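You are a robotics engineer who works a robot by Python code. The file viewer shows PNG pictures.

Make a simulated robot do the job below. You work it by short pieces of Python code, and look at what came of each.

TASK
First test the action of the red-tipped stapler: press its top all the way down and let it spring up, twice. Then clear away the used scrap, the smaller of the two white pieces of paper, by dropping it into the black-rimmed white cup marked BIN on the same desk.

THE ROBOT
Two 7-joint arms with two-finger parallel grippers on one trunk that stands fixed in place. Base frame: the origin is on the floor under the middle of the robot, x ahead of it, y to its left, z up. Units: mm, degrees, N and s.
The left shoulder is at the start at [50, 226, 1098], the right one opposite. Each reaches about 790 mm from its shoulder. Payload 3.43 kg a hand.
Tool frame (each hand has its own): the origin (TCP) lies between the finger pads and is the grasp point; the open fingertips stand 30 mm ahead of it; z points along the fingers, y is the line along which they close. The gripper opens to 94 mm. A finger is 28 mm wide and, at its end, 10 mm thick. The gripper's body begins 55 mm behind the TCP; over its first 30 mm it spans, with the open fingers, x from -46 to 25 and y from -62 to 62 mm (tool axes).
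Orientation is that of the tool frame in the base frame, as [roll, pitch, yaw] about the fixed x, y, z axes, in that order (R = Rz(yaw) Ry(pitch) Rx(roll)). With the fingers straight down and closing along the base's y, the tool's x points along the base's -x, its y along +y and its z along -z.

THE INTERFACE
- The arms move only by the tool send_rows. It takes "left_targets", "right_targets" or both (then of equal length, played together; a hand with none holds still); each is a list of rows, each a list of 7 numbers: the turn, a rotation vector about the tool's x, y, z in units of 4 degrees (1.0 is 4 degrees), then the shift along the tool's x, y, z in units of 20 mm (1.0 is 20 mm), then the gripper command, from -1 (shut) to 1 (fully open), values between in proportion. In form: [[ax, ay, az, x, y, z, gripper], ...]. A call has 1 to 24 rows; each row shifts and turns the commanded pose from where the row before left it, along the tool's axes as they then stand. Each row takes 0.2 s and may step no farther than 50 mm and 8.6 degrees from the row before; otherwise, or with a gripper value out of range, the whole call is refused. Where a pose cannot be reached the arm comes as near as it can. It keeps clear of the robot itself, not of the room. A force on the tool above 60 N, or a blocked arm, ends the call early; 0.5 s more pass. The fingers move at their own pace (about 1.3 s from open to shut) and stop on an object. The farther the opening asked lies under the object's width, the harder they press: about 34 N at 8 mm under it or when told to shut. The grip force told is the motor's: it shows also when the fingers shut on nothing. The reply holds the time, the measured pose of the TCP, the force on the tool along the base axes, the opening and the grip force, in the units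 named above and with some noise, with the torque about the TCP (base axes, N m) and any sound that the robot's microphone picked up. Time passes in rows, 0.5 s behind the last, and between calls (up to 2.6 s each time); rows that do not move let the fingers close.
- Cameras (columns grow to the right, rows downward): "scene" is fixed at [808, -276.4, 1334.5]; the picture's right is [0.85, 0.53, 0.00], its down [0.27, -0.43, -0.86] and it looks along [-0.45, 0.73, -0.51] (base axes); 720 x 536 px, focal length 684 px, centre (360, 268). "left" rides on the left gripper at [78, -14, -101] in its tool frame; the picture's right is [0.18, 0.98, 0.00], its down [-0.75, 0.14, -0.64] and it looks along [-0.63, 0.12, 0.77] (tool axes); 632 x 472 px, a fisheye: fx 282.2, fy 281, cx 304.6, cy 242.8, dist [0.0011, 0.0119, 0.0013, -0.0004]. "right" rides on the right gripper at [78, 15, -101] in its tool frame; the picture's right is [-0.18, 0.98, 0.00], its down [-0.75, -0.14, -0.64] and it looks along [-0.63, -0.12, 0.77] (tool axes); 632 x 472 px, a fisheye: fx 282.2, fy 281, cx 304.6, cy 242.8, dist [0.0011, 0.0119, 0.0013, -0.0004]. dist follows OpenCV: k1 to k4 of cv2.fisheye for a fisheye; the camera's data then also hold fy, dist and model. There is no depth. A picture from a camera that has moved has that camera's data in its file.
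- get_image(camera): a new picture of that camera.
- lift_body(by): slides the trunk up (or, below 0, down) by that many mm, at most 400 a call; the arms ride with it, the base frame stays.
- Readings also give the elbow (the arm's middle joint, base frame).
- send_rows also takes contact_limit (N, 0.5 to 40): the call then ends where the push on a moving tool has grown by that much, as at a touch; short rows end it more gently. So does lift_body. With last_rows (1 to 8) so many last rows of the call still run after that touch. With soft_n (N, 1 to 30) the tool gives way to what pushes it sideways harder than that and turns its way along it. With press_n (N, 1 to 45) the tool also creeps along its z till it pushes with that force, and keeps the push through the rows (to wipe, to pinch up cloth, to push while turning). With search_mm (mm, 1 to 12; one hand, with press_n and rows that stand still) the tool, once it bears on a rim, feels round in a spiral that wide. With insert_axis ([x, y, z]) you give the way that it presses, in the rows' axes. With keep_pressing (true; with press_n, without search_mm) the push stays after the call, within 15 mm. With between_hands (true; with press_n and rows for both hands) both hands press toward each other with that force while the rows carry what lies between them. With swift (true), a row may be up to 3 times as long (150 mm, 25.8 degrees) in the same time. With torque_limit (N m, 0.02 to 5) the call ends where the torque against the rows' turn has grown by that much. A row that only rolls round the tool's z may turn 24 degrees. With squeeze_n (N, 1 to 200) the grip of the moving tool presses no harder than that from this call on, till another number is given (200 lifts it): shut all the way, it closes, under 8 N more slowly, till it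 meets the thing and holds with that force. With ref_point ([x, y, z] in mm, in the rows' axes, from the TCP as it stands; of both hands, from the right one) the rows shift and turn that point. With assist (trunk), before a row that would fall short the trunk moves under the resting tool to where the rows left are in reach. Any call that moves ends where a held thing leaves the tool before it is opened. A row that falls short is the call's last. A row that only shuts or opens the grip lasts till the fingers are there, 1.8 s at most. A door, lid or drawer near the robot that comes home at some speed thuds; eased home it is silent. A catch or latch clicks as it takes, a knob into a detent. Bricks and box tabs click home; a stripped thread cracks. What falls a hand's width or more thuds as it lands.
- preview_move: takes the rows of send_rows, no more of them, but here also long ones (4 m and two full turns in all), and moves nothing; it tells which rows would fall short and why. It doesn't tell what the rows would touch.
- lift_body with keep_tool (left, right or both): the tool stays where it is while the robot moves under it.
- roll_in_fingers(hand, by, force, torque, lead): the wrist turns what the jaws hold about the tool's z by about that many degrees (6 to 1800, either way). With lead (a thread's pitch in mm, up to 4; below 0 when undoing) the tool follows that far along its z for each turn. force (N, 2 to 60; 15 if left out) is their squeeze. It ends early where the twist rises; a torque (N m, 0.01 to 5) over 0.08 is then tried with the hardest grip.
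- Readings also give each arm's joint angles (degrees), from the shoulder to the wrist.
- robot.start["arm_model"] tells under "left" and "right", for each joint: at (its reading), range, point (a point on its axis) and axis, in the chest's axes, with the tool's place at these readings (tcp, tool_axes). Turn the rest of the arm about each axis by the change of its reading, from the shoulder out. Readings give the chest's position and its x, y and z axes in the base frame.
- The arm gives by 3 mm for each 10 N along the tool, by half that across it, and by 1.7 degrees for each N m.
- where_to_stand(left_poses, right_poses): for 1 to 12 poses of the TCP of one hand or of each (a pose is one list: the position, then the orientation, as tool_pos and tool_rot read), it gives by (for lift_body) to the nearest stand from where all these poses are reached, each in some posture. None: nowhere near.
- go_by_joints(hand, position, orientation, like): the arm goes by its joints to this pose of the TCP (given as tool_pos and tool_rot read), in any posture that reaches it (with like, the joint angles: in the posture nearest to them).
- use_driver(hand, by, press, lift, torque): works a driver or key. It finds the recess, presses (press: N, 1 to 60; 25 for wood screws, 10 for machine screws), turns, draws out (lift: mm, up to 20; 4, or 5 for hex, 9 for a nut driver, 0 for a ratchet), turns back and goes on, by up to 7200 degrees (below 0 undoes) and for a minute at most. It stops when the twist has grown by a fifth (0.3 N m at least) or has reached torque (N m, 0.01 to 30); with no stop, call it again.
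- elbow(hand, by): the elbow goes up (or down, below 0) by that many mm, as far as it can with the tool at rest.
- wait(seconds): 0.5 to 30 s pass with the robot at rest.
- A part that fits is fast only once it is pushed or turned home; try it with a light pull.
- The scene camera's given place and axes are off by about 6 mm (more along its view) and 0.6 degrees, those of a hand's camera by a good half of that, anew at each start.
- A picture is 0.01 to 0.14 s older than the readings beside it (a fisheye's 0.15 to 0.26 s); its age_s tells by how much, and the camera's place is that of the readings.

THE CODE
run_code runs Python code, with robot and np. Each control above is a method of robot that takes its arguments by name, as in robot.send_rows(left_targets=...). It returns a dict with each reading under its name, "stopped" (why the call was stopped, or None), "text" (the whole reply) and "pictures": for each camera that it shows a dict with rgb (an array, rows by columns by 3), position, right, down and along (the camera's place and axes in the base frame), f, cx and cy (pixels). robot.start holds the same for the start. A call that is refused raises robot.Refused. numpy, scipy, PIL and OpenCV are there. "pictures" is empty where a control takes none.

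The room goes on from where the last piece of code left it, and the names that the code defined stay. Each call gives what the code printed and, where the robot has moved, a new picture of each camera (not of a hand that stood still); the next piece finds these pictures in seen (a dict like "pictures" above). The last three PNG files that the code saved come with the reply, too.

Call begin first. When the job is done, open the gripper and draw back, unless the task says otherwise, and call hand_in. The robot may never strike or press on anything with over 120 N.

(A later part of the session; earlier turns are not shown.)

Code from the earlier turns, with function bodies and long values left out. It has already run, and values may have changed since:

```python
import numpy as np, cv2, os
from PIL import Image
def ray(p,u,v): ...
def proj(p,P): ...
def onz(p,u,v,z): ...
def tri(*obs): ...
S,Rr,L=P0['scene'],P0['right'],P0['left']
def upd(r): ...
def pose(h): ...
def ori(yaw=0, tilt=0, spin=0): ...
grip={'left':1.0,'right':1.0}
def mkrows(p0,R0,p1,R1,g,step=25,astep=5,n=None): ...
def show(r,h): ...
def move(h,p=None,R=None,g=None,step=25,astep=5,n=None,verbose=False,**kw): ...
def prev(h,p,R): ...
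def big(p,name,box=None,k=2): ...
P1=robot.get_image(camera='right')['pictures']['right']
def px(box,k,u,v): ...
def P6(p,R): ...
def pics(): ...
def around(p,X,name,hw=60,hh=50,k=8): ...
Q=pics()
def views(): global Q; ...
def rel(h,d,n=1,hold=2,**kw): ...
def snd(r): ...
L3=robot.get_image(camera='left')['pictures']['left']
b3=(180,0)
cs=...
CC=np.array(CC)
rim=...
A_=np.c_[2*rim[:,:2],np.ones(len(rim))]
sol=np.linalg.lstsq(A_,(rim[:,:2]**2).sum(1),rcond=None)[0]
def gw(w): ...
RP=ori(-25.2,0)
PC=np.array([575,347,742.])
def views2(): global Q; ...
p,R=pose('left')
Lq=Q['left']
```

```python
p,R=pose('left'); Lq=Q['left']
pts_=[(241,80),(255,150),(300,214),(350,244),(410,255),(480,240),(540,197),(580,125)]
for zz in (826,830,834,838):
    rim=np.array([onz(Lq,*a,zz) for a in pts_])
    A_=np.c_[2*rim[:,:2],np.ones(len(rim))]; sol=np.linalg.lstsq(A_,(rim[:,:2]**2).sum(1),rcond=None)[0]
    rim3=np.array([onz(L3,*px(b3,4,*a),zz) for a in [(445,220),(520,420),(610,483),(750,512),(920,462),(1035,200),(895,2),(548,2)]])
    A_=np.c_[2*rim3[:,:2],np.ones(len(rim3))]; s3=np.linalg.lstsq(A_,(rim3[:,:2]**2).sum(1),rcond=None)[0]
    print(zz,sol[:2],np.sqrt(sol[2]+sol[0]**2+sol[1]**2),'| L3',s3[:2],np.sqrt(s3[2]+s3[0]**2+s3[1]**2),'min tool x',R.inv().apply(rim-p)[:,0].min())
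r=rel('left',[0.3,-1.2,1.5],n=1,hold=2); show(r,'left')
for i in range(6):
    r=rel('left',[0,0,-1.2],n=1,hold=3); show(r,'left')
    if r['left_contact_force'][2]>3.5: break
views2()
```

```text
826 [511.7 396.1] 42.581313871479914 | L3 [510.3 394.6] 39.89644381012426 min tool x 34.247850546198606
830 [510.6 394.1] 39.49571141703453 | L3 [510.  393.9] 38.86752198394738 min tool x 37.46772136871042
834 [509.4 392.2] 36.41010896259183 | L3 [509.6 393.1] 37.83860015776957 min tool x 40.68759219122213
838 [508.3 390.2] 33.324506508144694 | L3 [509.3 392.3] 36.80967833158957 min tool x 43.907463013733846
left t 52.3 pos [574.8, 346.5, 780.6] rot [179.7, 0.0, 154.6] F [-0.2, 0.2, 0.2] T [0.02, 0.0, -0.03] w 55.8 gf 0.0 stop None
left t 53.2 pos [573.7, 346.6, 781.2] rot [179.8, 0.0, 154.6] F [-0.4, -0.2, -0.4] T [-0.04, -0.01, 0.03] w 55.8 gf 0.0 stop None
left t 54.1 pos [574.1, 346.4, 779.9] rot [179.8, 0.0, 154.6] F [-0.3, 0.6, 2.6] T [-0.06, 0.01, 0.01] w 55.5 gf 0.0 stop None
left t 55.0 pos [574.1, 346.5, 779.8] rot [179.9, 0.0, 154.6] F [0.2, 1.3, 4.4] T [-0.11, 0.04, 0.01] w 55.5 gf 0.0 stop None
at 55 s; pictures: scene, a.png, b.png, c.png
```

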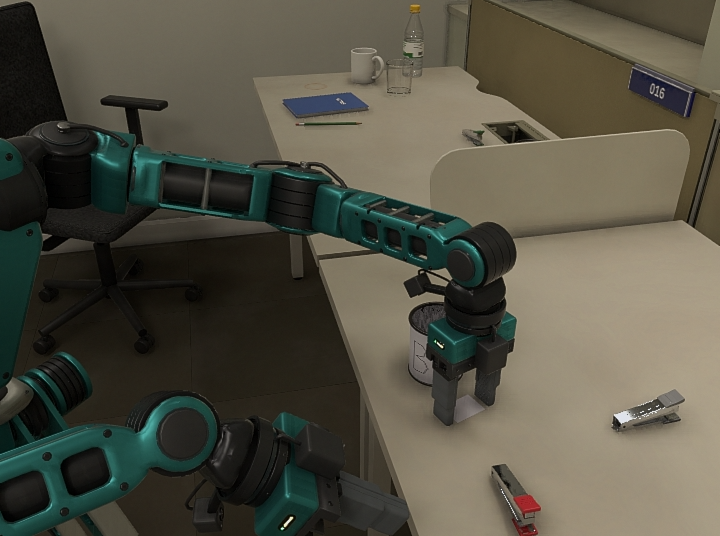

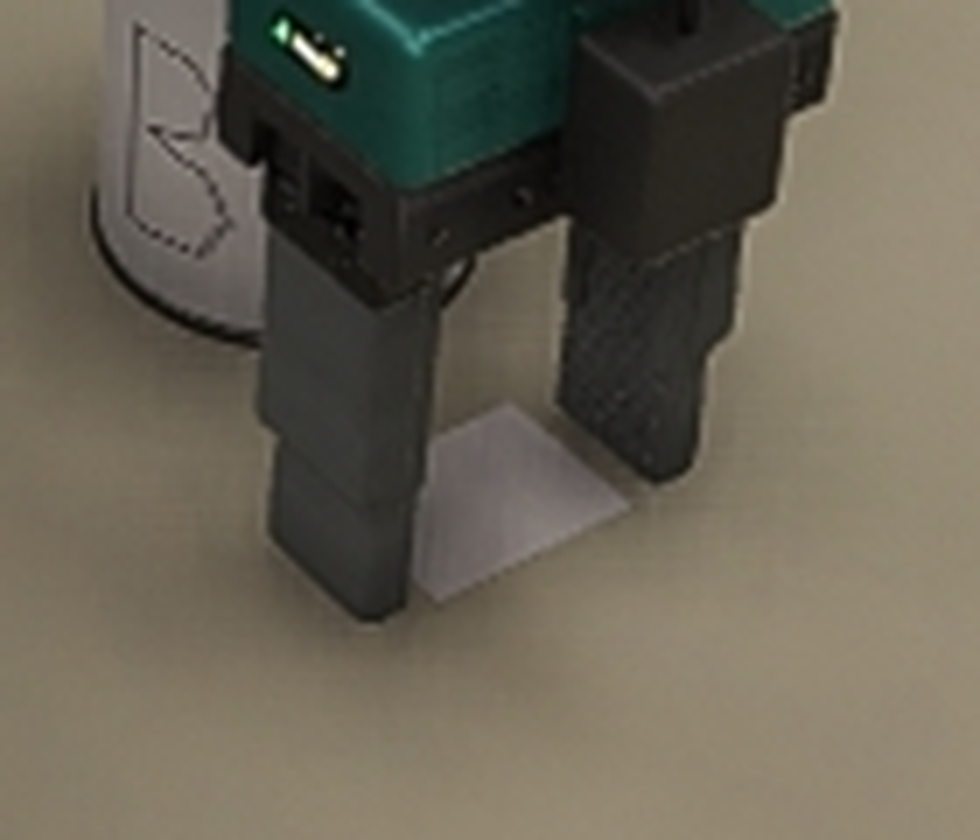

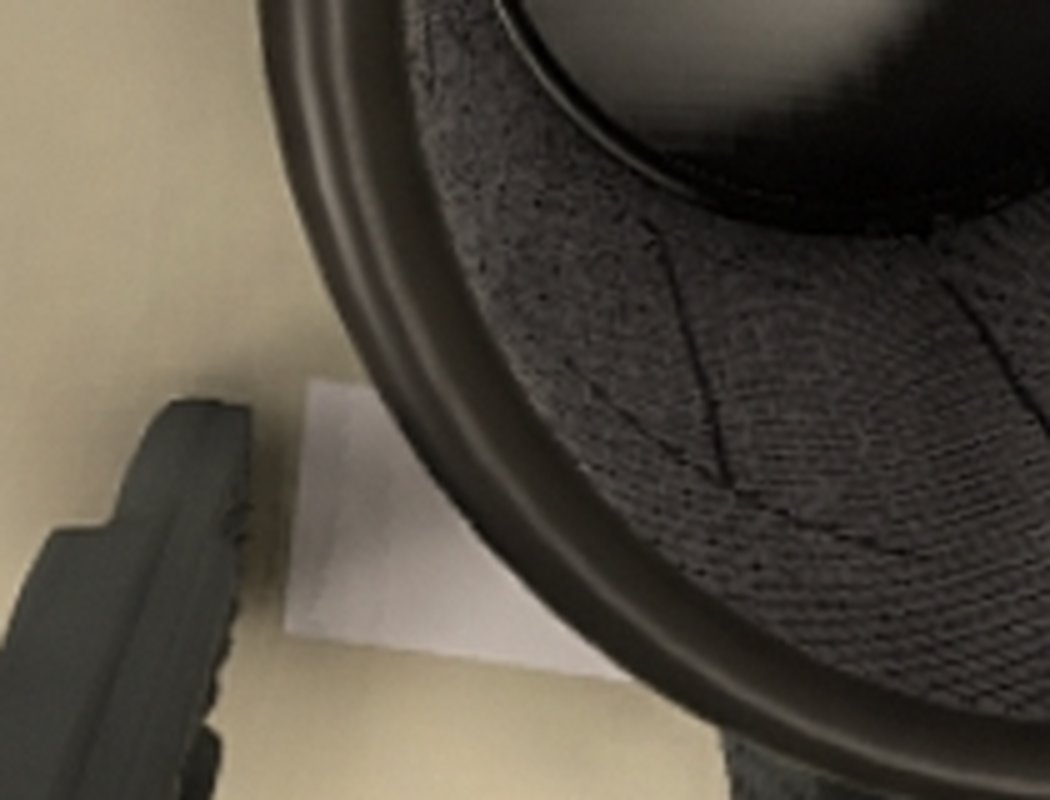

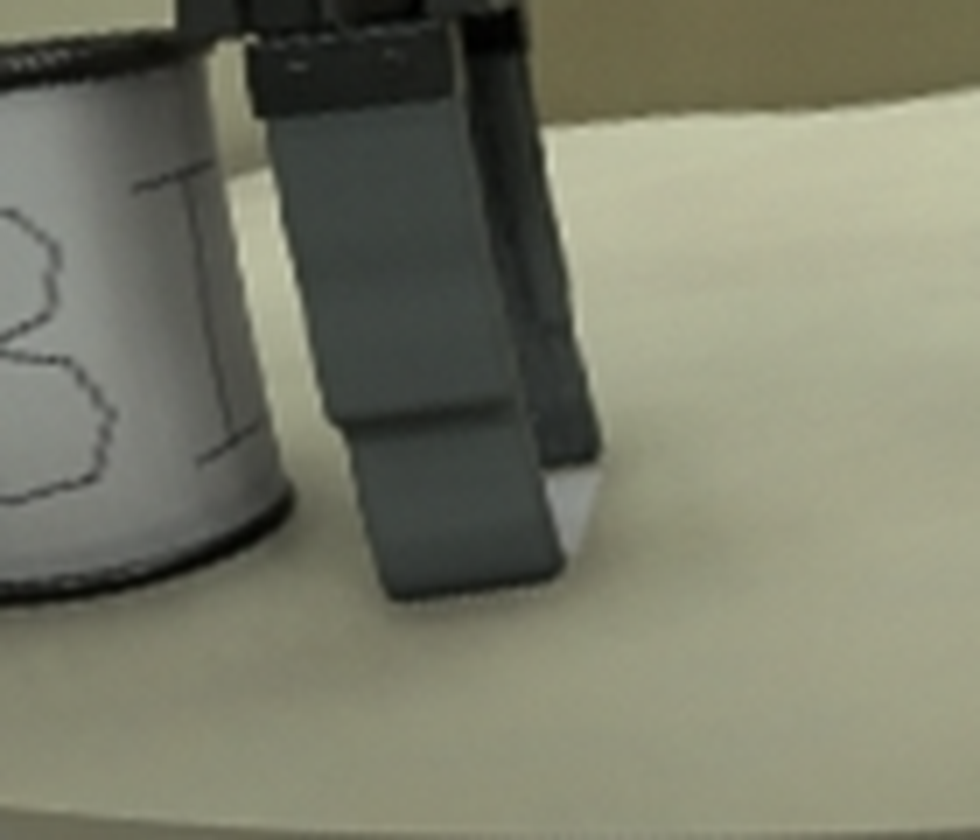

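```python
def cop(r,h='left'):
    p,R=pose(h); F=R.inv().apply(r[h+'_contact_force']); T=R.inv().apply(r[h+'_ft_torque'])*1000
    rz=30
    ry=(T[0]+rz*F[1])/F[2]; rx=(rz*F[0]-T[1])/F[2]
    return np.array([rx,ry]),F
for i in range(5):
    r=upd(robot.wait(seconds=0.8)); c_,F=cop(r); print('cop',c_,'F',F,r['left_tool_rot'],r['left_tool_pos'])
    if abs(c_[1])<12: break
    a=0.2*(-np.sign(c_[1]))
    r=upd(robot.send_rows(left_targets=[[a/4,0,0,0,0.1/20*np.sign(a),0.2/20,grip['left']]],ref_point=[0,0,30]))
```

```text
cop [  5.5 -24.4] F [ 0.5  0.6 -4.8] [179.9, 0.0, 154.6] [574.1, 346.5, 779.8]
cop [ -4.4 -15. ] F [ 2.3 -0.5 -4.4] [180.0, 0.0, 154.3] [574.6, 346.2, 779.8]
cop [-22.6  -7.2] F [ 3.  -0.3 -4.3] [180.0, -0.1, 154.3] [574.6, 346.2, 779.8]
at 58 s; pictures: scene
```

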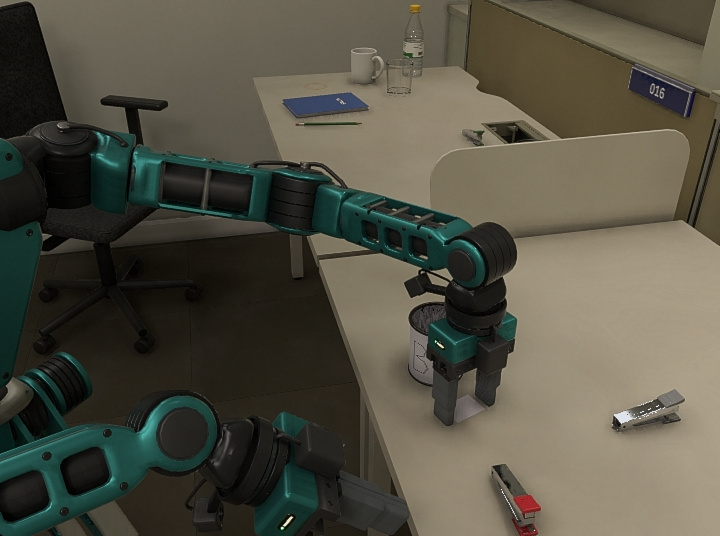

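```python
def setw(h,w,n=4,hold=3,**kw):
    w0=(grip[h]+1)/2*94
    rows=[[0,0,0,0,0,0,gw(w0+(w-w0)*(i+1)/n)] for i in range(n)]+[[0,0,0,0,0,0,gw(w)]]*hold
    grip[h]=gw(w)
    r=upd(robot.send_rows(**{h+'_targets':rows},**kw)); show(r,h); return r
r=setw('left',38,n=4)
views2()
```

```text
left t 60.9 pos [576.1, 345.7, 779.0] rot [-179.9, -0.1, 154.3] F [-0.8, 1.0, 4.0] T [0.1, -0.1, 0.04] w 37.6 gf 0.6 stop None
at 61 s; pictures: scene, left, a.png, b.png, c.png
```

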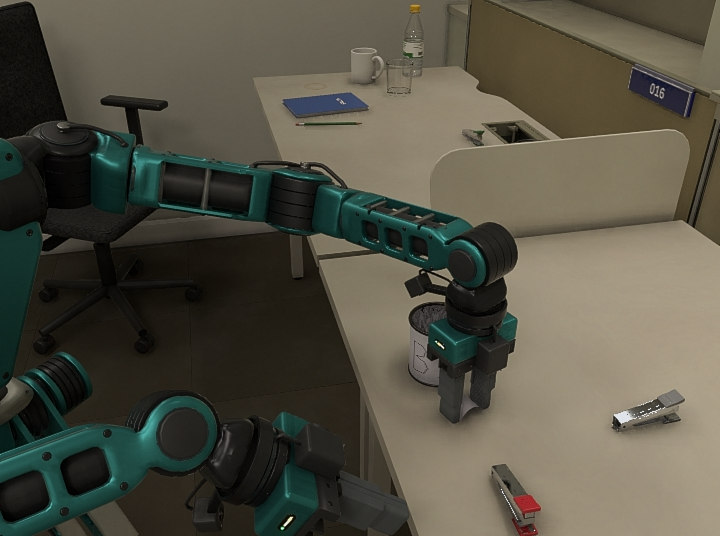

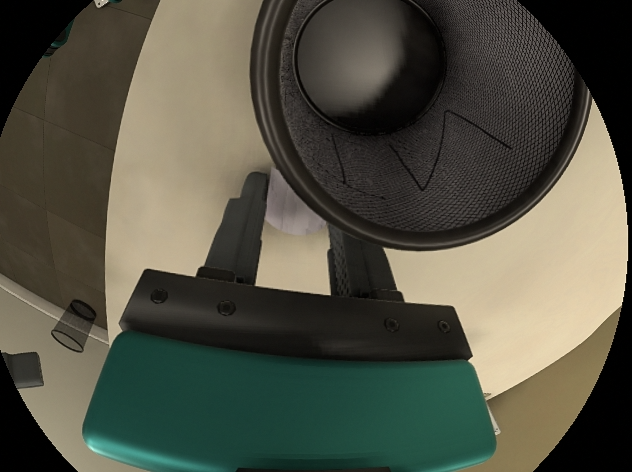

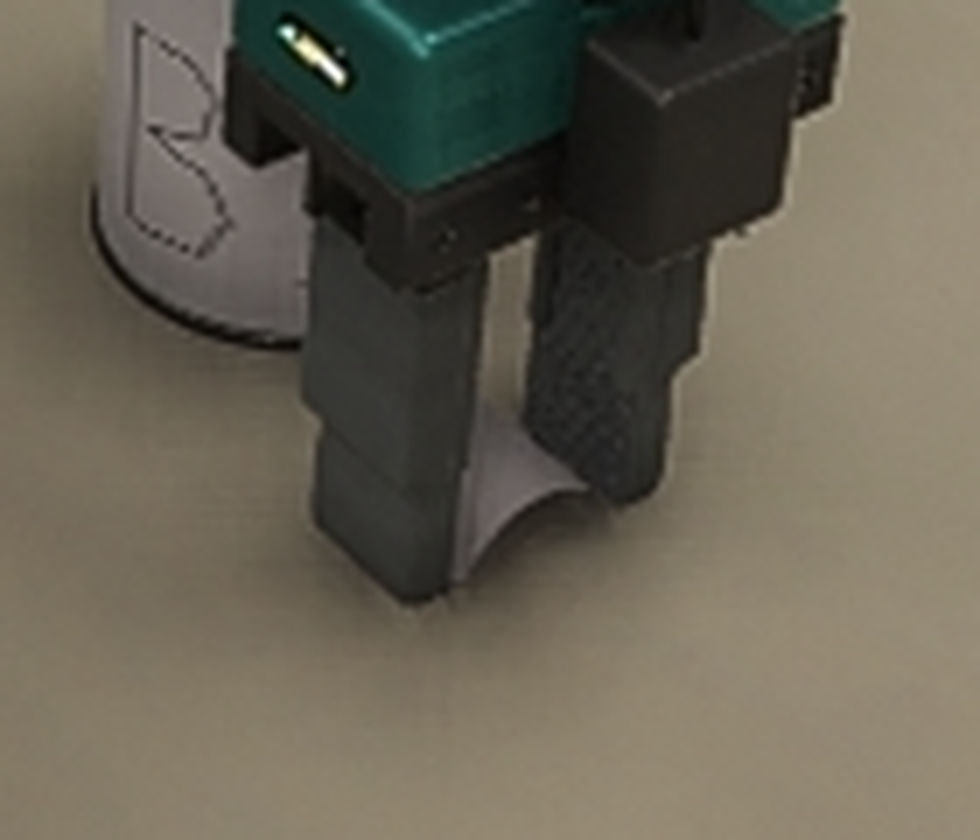

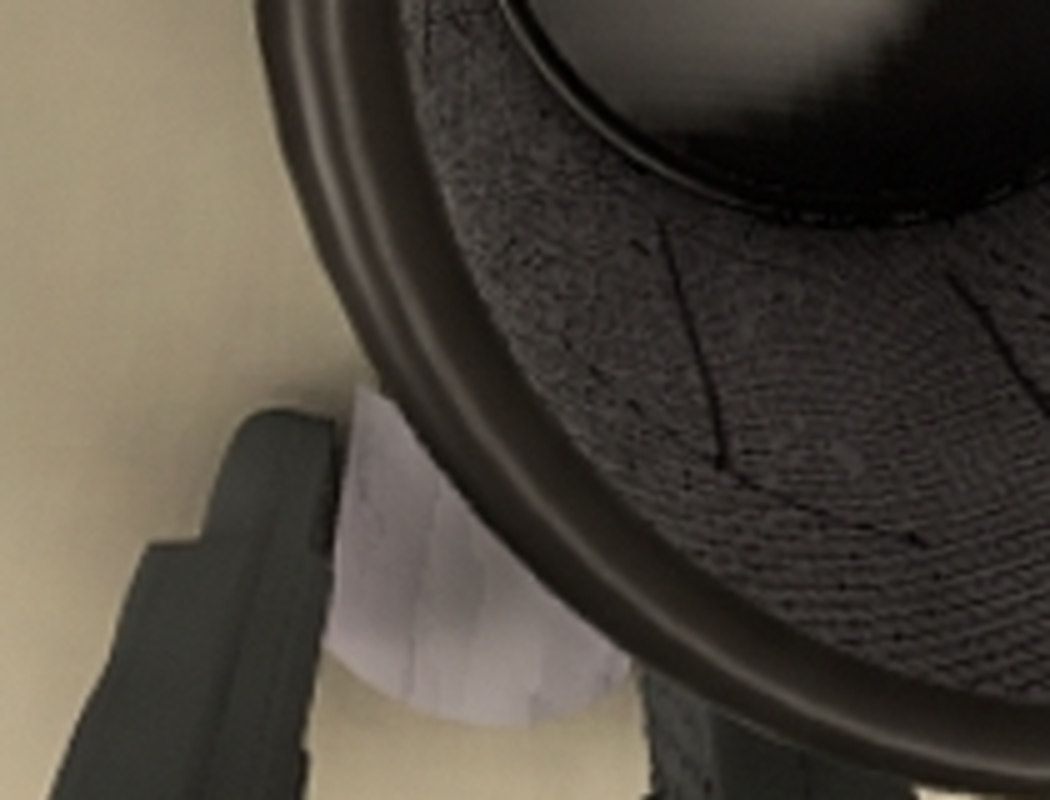

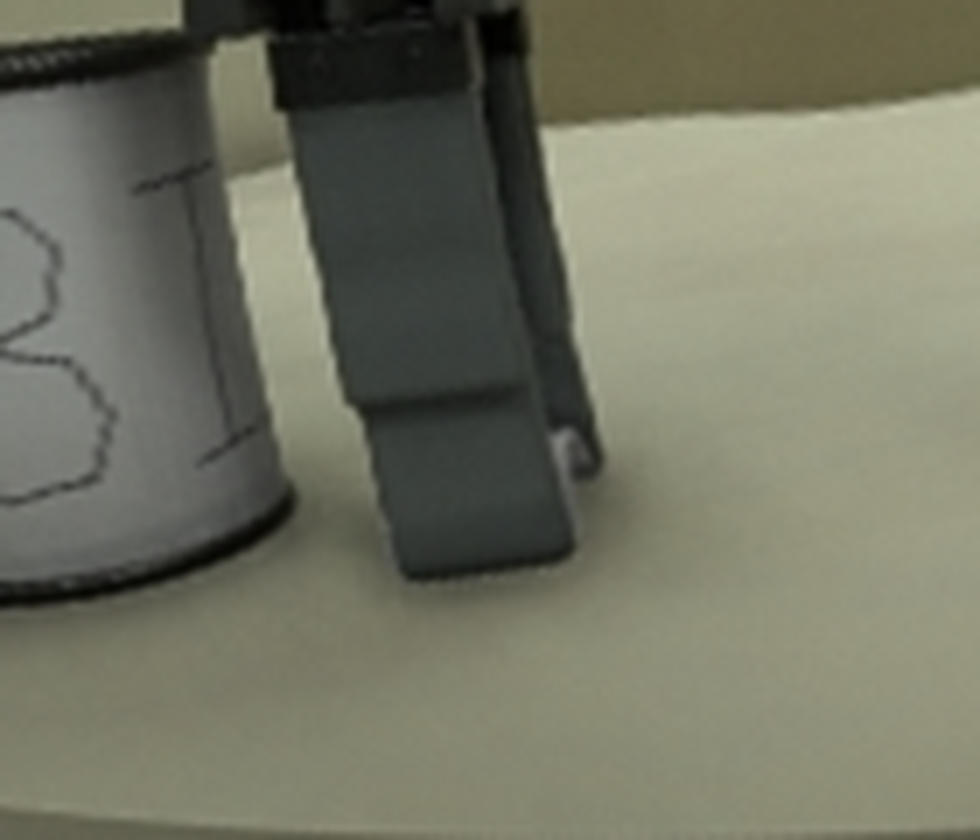

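```python
r=setw('left',24,n=4,hold=1)
r=setw('left',12,n=4)
views2()
```

```text
left t 63.1 pos [575.2, 345.6, 779.9] rot [-180.0, -0.1, 154.6] F [0.6, 2.0, 4.0] T [0.13, -0.11, 0.03] w 24.4 gf 1.2 stop None
left t 65.5 pos [575.3, 345.2, 780.0] rot [-179.8, -0.1, 154.8] F [0.0, 0.3, 5.6] T [0.06, -0.06, 0.04] w 11.6 gf 0.5 stop None
at 66 s; pictures: scene, left, a.png, b.png, c.png
```

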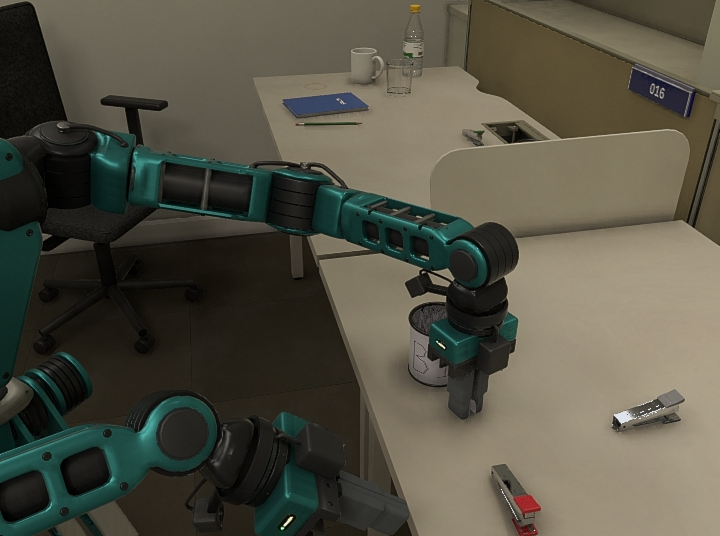

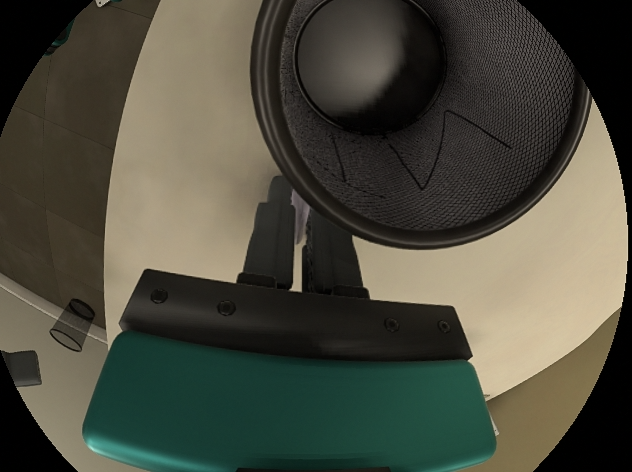

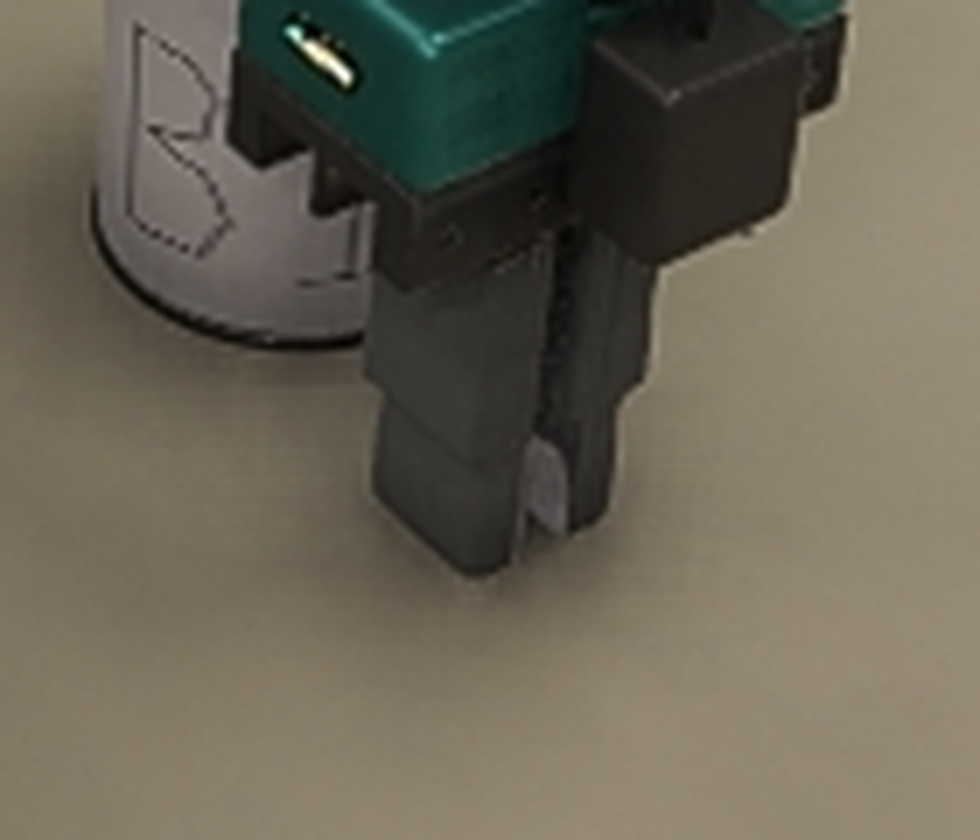

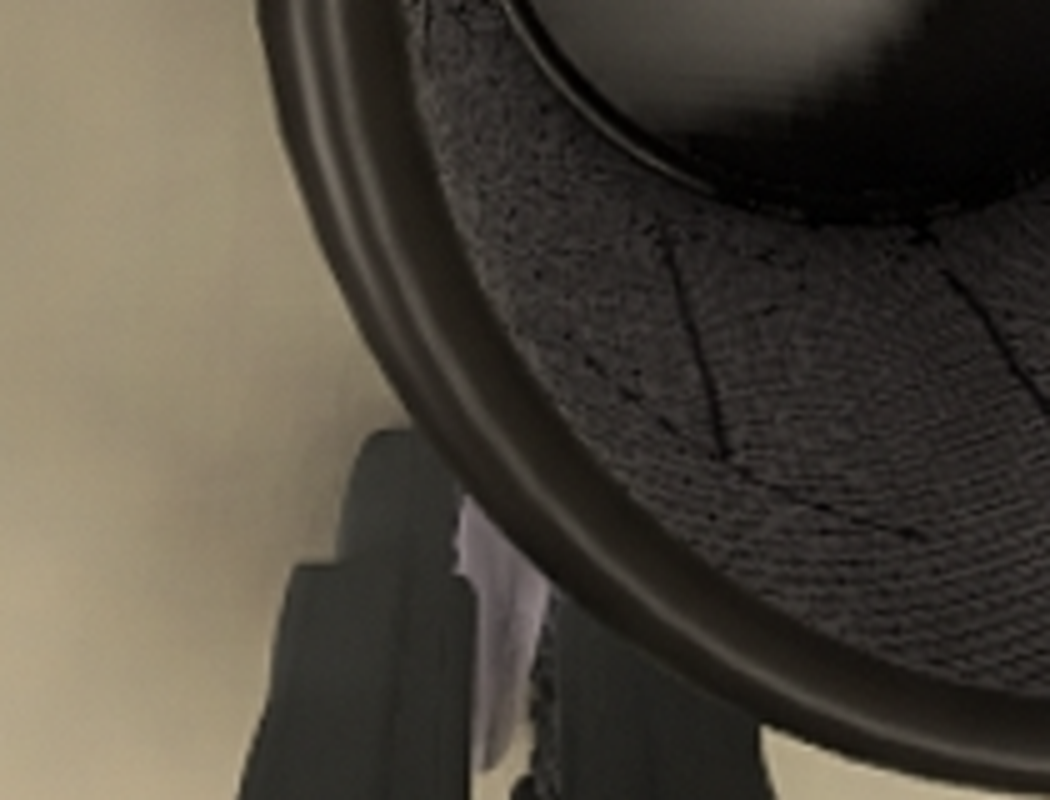

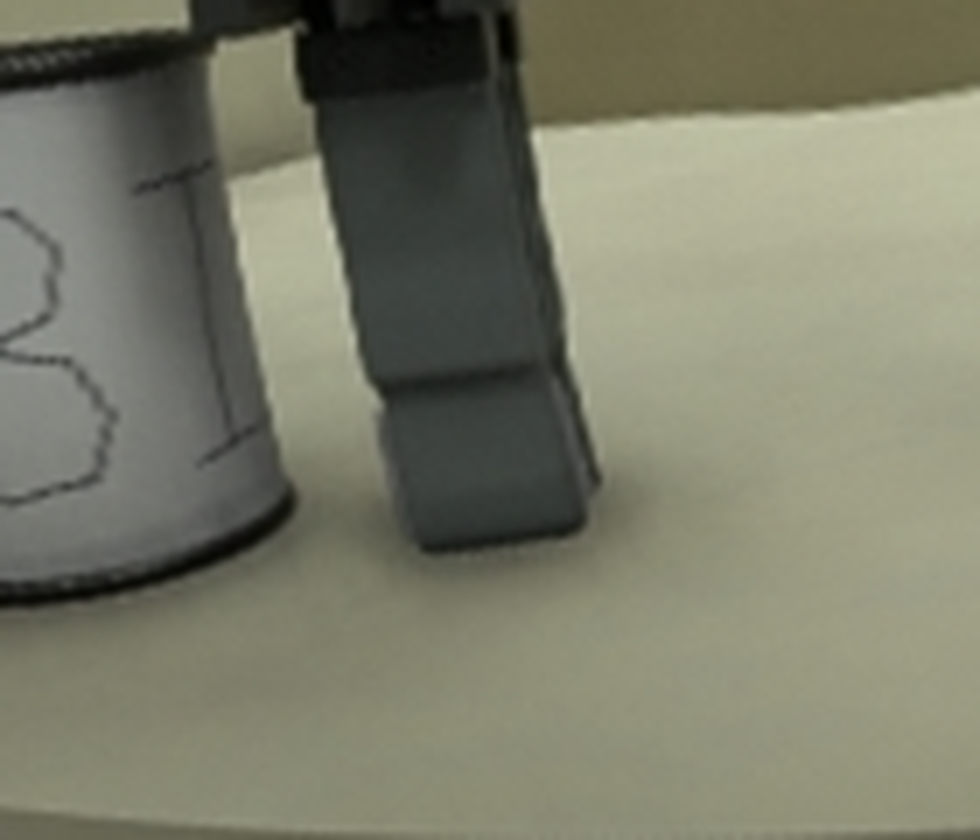

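```python
r=setw('left',7,n=1,hold=3)
r=rel('left',[2,-1,28],n=7,hold=2); show(r,'left'); print(snd(r))
views2()
```

```text
left t 66.9 pos [575.3, 345.6, 779.9] rot [179.9, 0.0, 154.3] F [2.2, 2.0, 4.7] T [0.05, -0.02, 0.0] w 7.1 gf 0.0 stop None
left t 69.8 pos [575.8, 346.5, 805.6] rot [179.9, -0.1, 154.7] F [-1.0, 0.0, -0.3] T [0.02, -0.03, -0.02] w 7.7 gf 0.1 stop None
[]
at 70 s; pictures: scene, left, a.png, b.png, c.png
```

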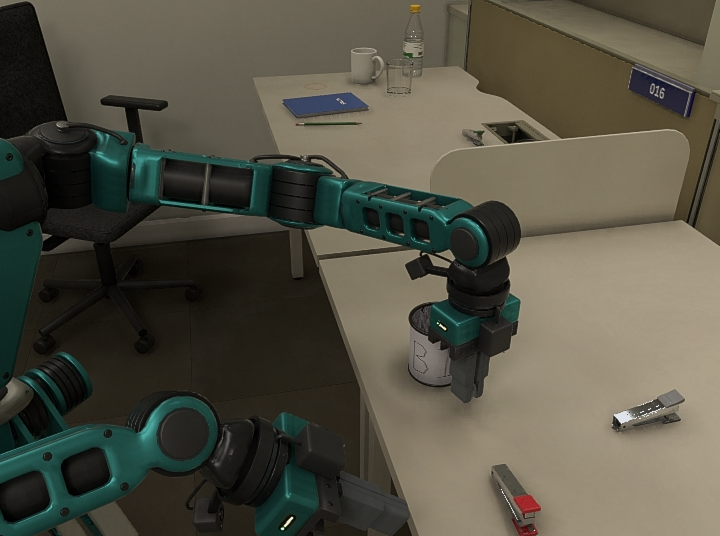

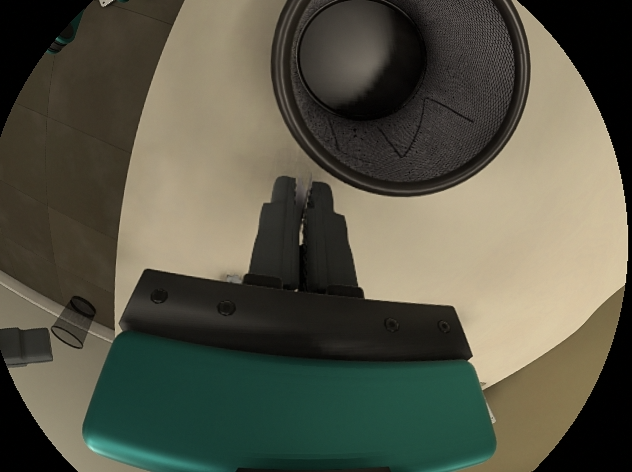

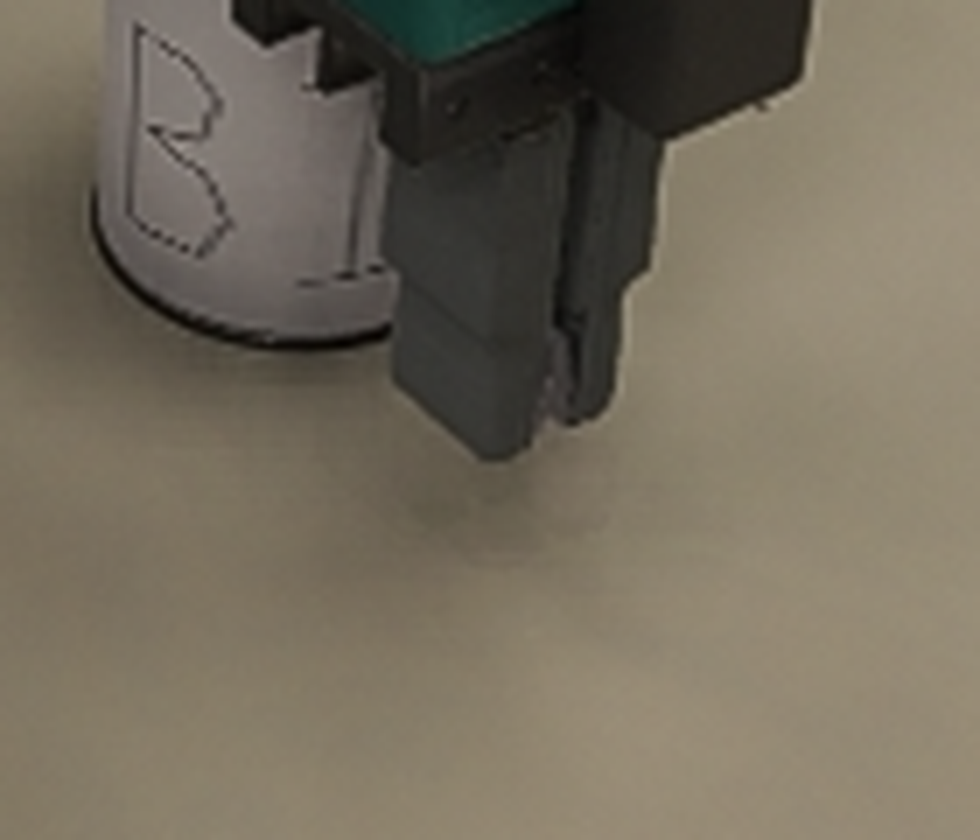

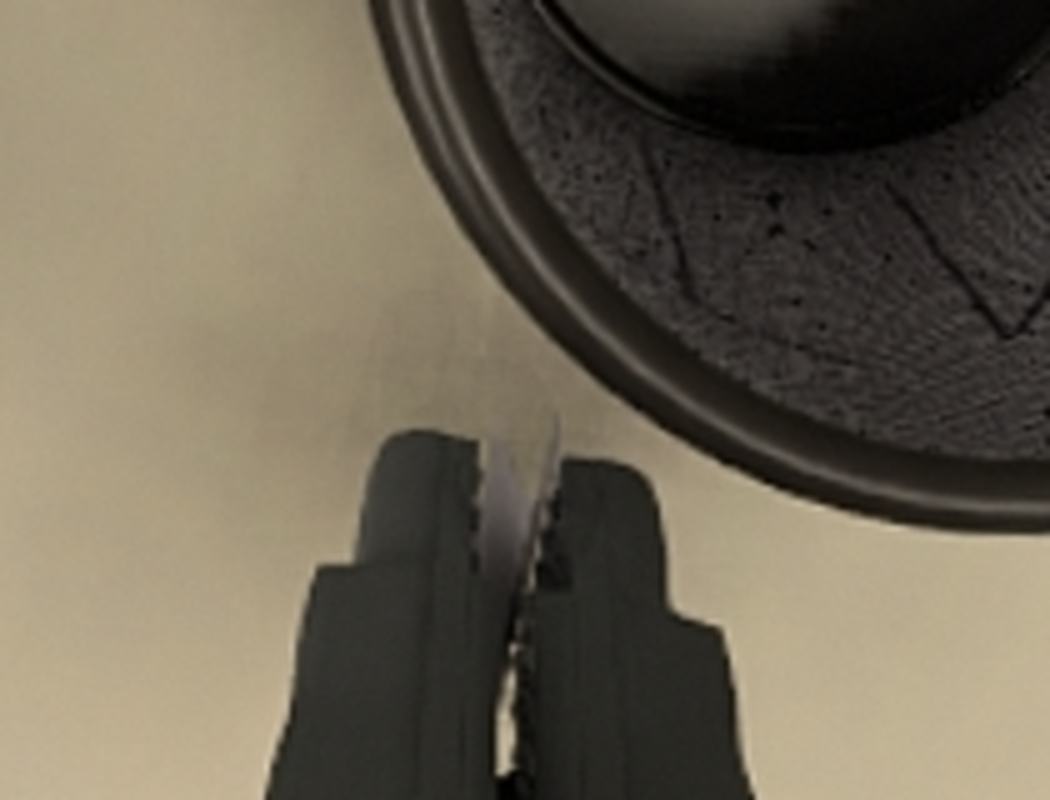

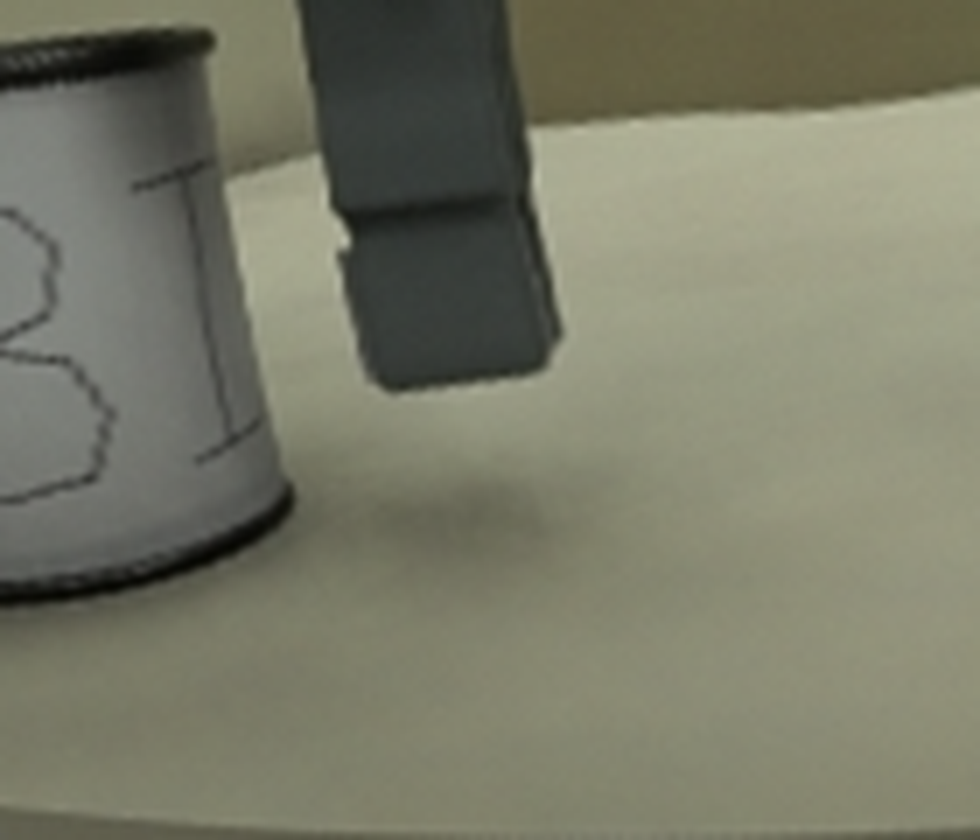

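```python
r=move('left',[576,346,884],RP,step=10)
pr=prev('left',[512.3,396.8,884],RP)
if 'every row' in pr['text']:
    r=move('left',[512.3,396.8,884],RP,step=10,verbose=True)
CUP=np.array([512,397,832.])
def views3():
    global Q
    Q=pics()
    around(Q['scene'],CUP+[0,0,0],'a.png',70,70,7)
    big(Q['left'],'b.png',(180,60,430,280),4.5)
    u,v=proj(Q['right'],CUP); Image.fromarray(Q['right']['rgb']).crop((int(u-70),int(v-90),int(u+70),int(v+60))).rotate(180).resize((980,1050),Image.LANCZOS).save('c.png')
views3()
```

```text
left t 72.4 pos [576.9, 345.3, 884.2] rot [-180.0, -0.1, 154.7] F [-0.2, 0.2, 0.0] T [0.01, 0.0, 0.0] w 7.5 gf 0.0 stop None
every row is in reach
clock: 75.1
left_tool_pos: [512.9, 396.4, 882.2]
left_tool_rot: [-179.6, 0.2, 154.6]
left_contact_force: [0.9, -0.8, 0.0]
left_ft_torque: [-0.03, 0.02, -0.04]
left_width: 6.4
left_grasp_force: 0.0
left_joint angles: [82.6, 55.0, -64.2, 74.9, 80.9, -107.7, -7.8]
left_elbow: [239.2, 461.4, 988.0]
right_tool_pos: [600.4, 79.8, 851.2]
right_tool_rot: [-179.8, 55.1, -140.1]
right_contact_force: [1.2, -1.1, -1.4]
right_ft_torque: [0.02, -0.02, -0.02]
right_width: 0.1
right_grasp_force: 24.1
right_joint angles: [84.1, 14.6, -89.3, 81.7, -129.9, 42.0, -136.6]
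right_elbow: [349.5, -283.9, 969.6]
left joints allow a turn about the tool's z of: [160.0, -180.0]
trunk travel left (down, up): [-22.0, 245.0]
chest position: [0.9, 0.6, 1000.9]
chest axes: [[1.0, 0.0, -0.0003], [0.0, 1.0, -0.0001], [0.0003, 0.0001, 1.0]]
at 75 s; pictures: scene, left, a.png, b.png, c.png
```

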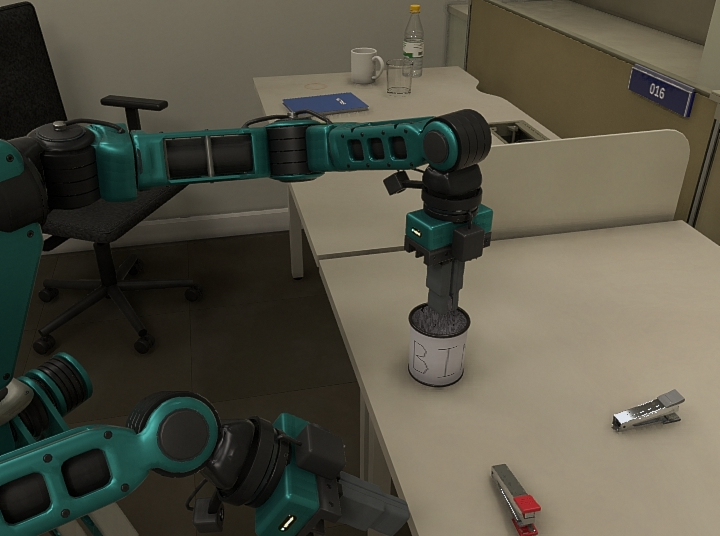

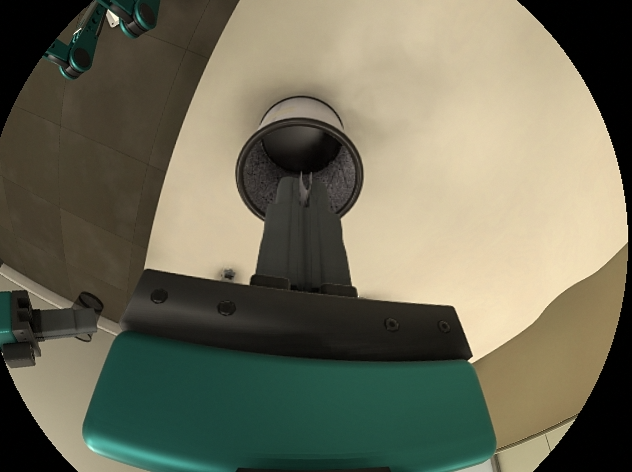

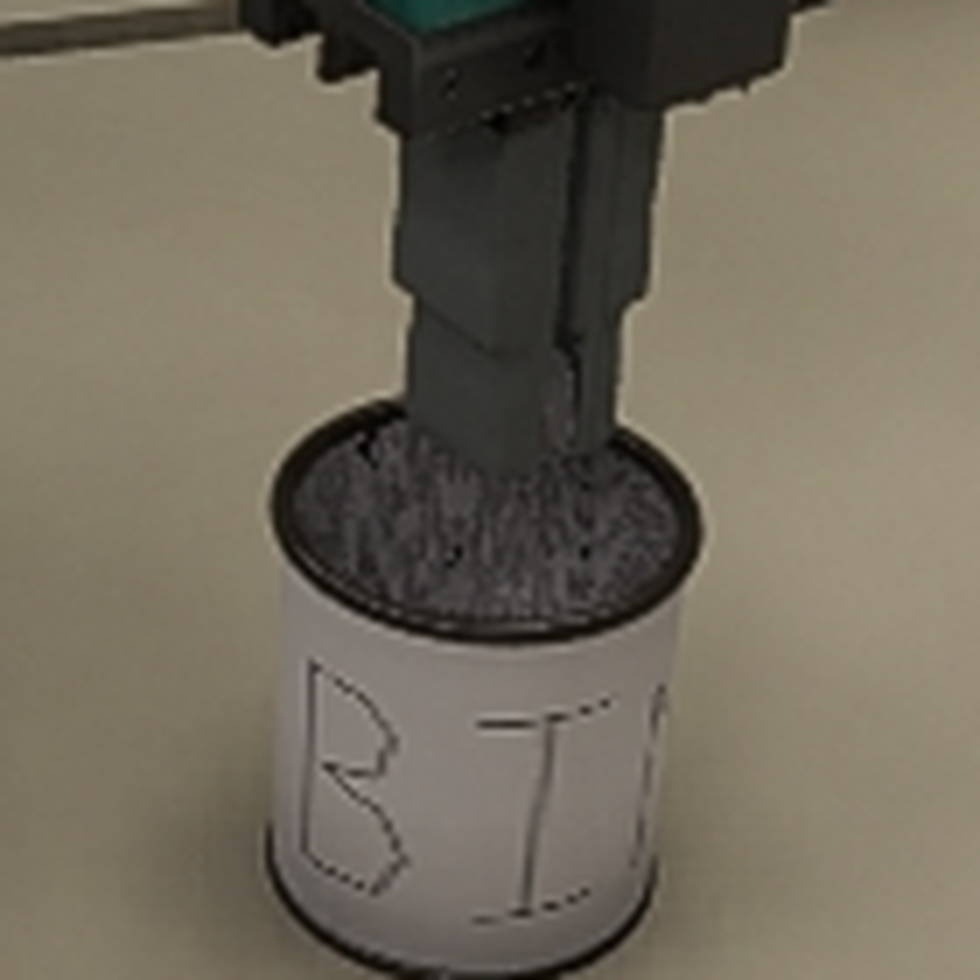

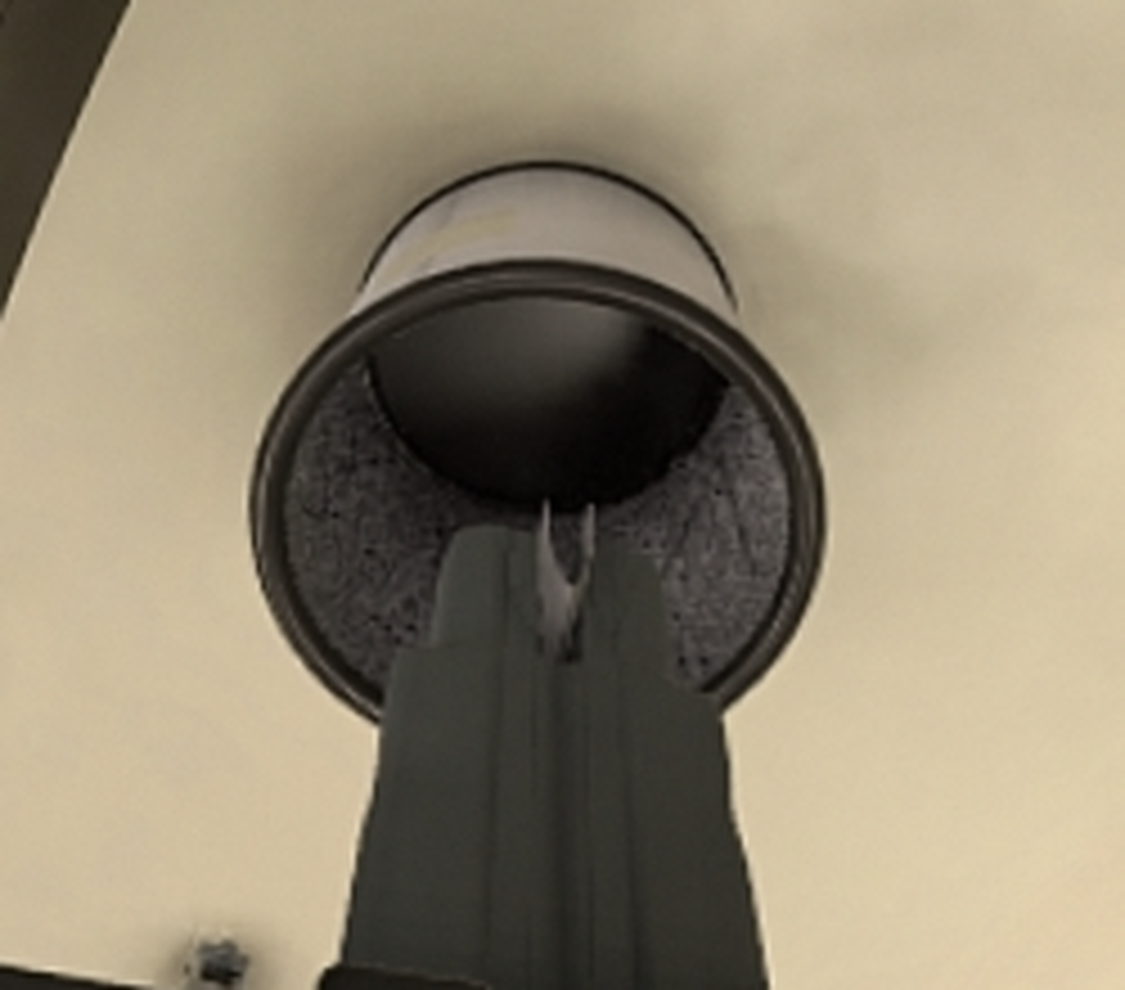

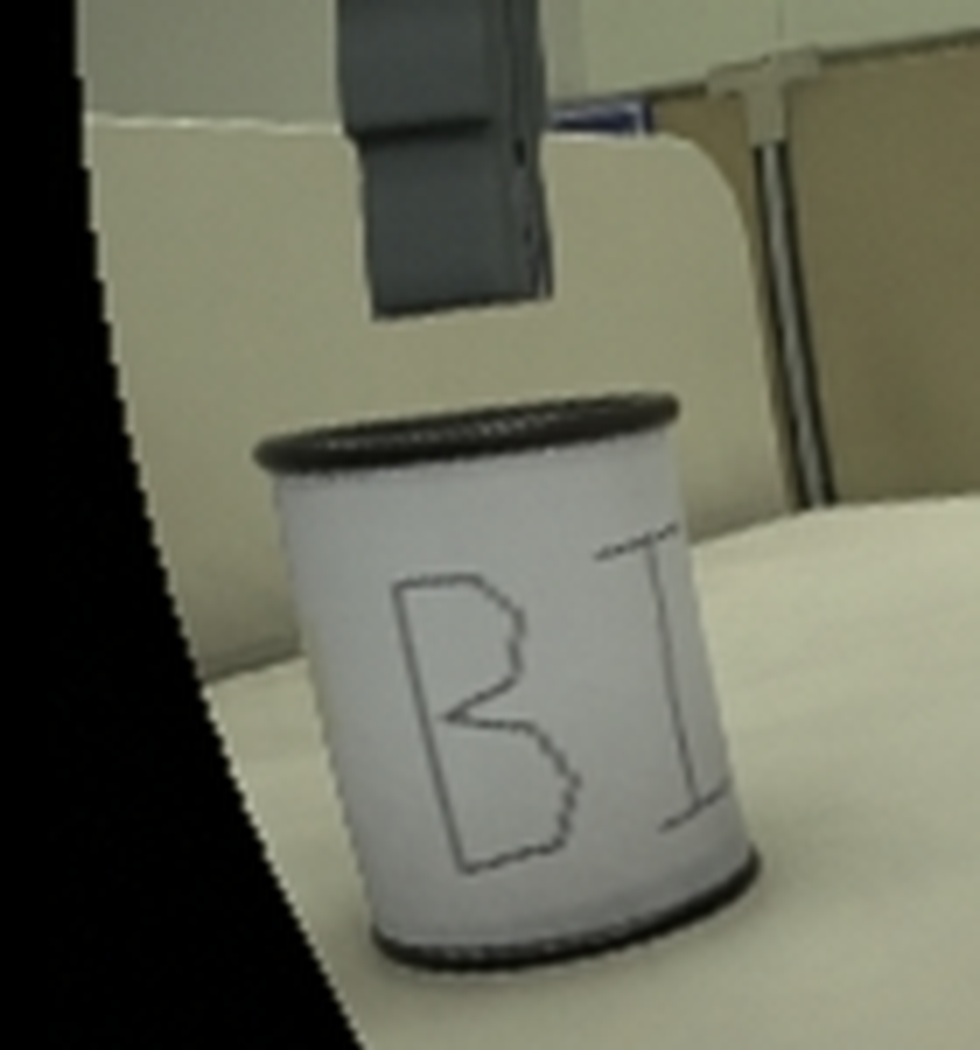

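```python
p,R=pose('left'); Lq=Q['left']
def fitc(P):
    A_=np.c_[2*P[:,:2],np.ones(len(P))]; sol=np.linalg.lstsq(A_,(P[:,:2]**2).sum(1),rcond=None)[0]
    return sol[:2],np.sqrt(sol[2]+sol[0]**2+sol[1]**2)
outer=np.array([onz(Lq,*px((180,60),4.5,*a),831) for a in [(248,510),(290,650),(375,722),(725,712),(800,625),(828,510),(780,370),(670,283),(540,256),(400,287),(290,385)]])
inner=np.array([onz(Lq,*px((180,60),4.5,*a),831) for a in [(285,510),(325,640),(745,645),(790,510),(735,380),(540,296),(365,355)]])
co,ro=fitc(outer); print(co,ro,fitc(inner))
cc=np.r_[co,831]+R.apply([-1,3.5,0]); print('centre',cc,'tool',p)
r=move('left',[cc[0],cc[1],847],RP,step=5,contact_limit=2.5); print(snd(r))
views3()
```

```text
[509.1 393.9] 38.90463899862982 (array([508.9, 393.7]), np.float64(33.75459503678183))
centre [511.5 396.6 831. ] tool [512.9 396.4 882.2]
left t 77.0 pos [511.0, 399.2, 848.0] rot [-179.9, -0.1, 154.7] F [-1.0, 0.3, -0.4] T [0.0, 0.0, 0.02] w 6.4 gf 0.0 stop None
[]
at 77 s; pictures: scene, left, a.png, b.png, c.png
```

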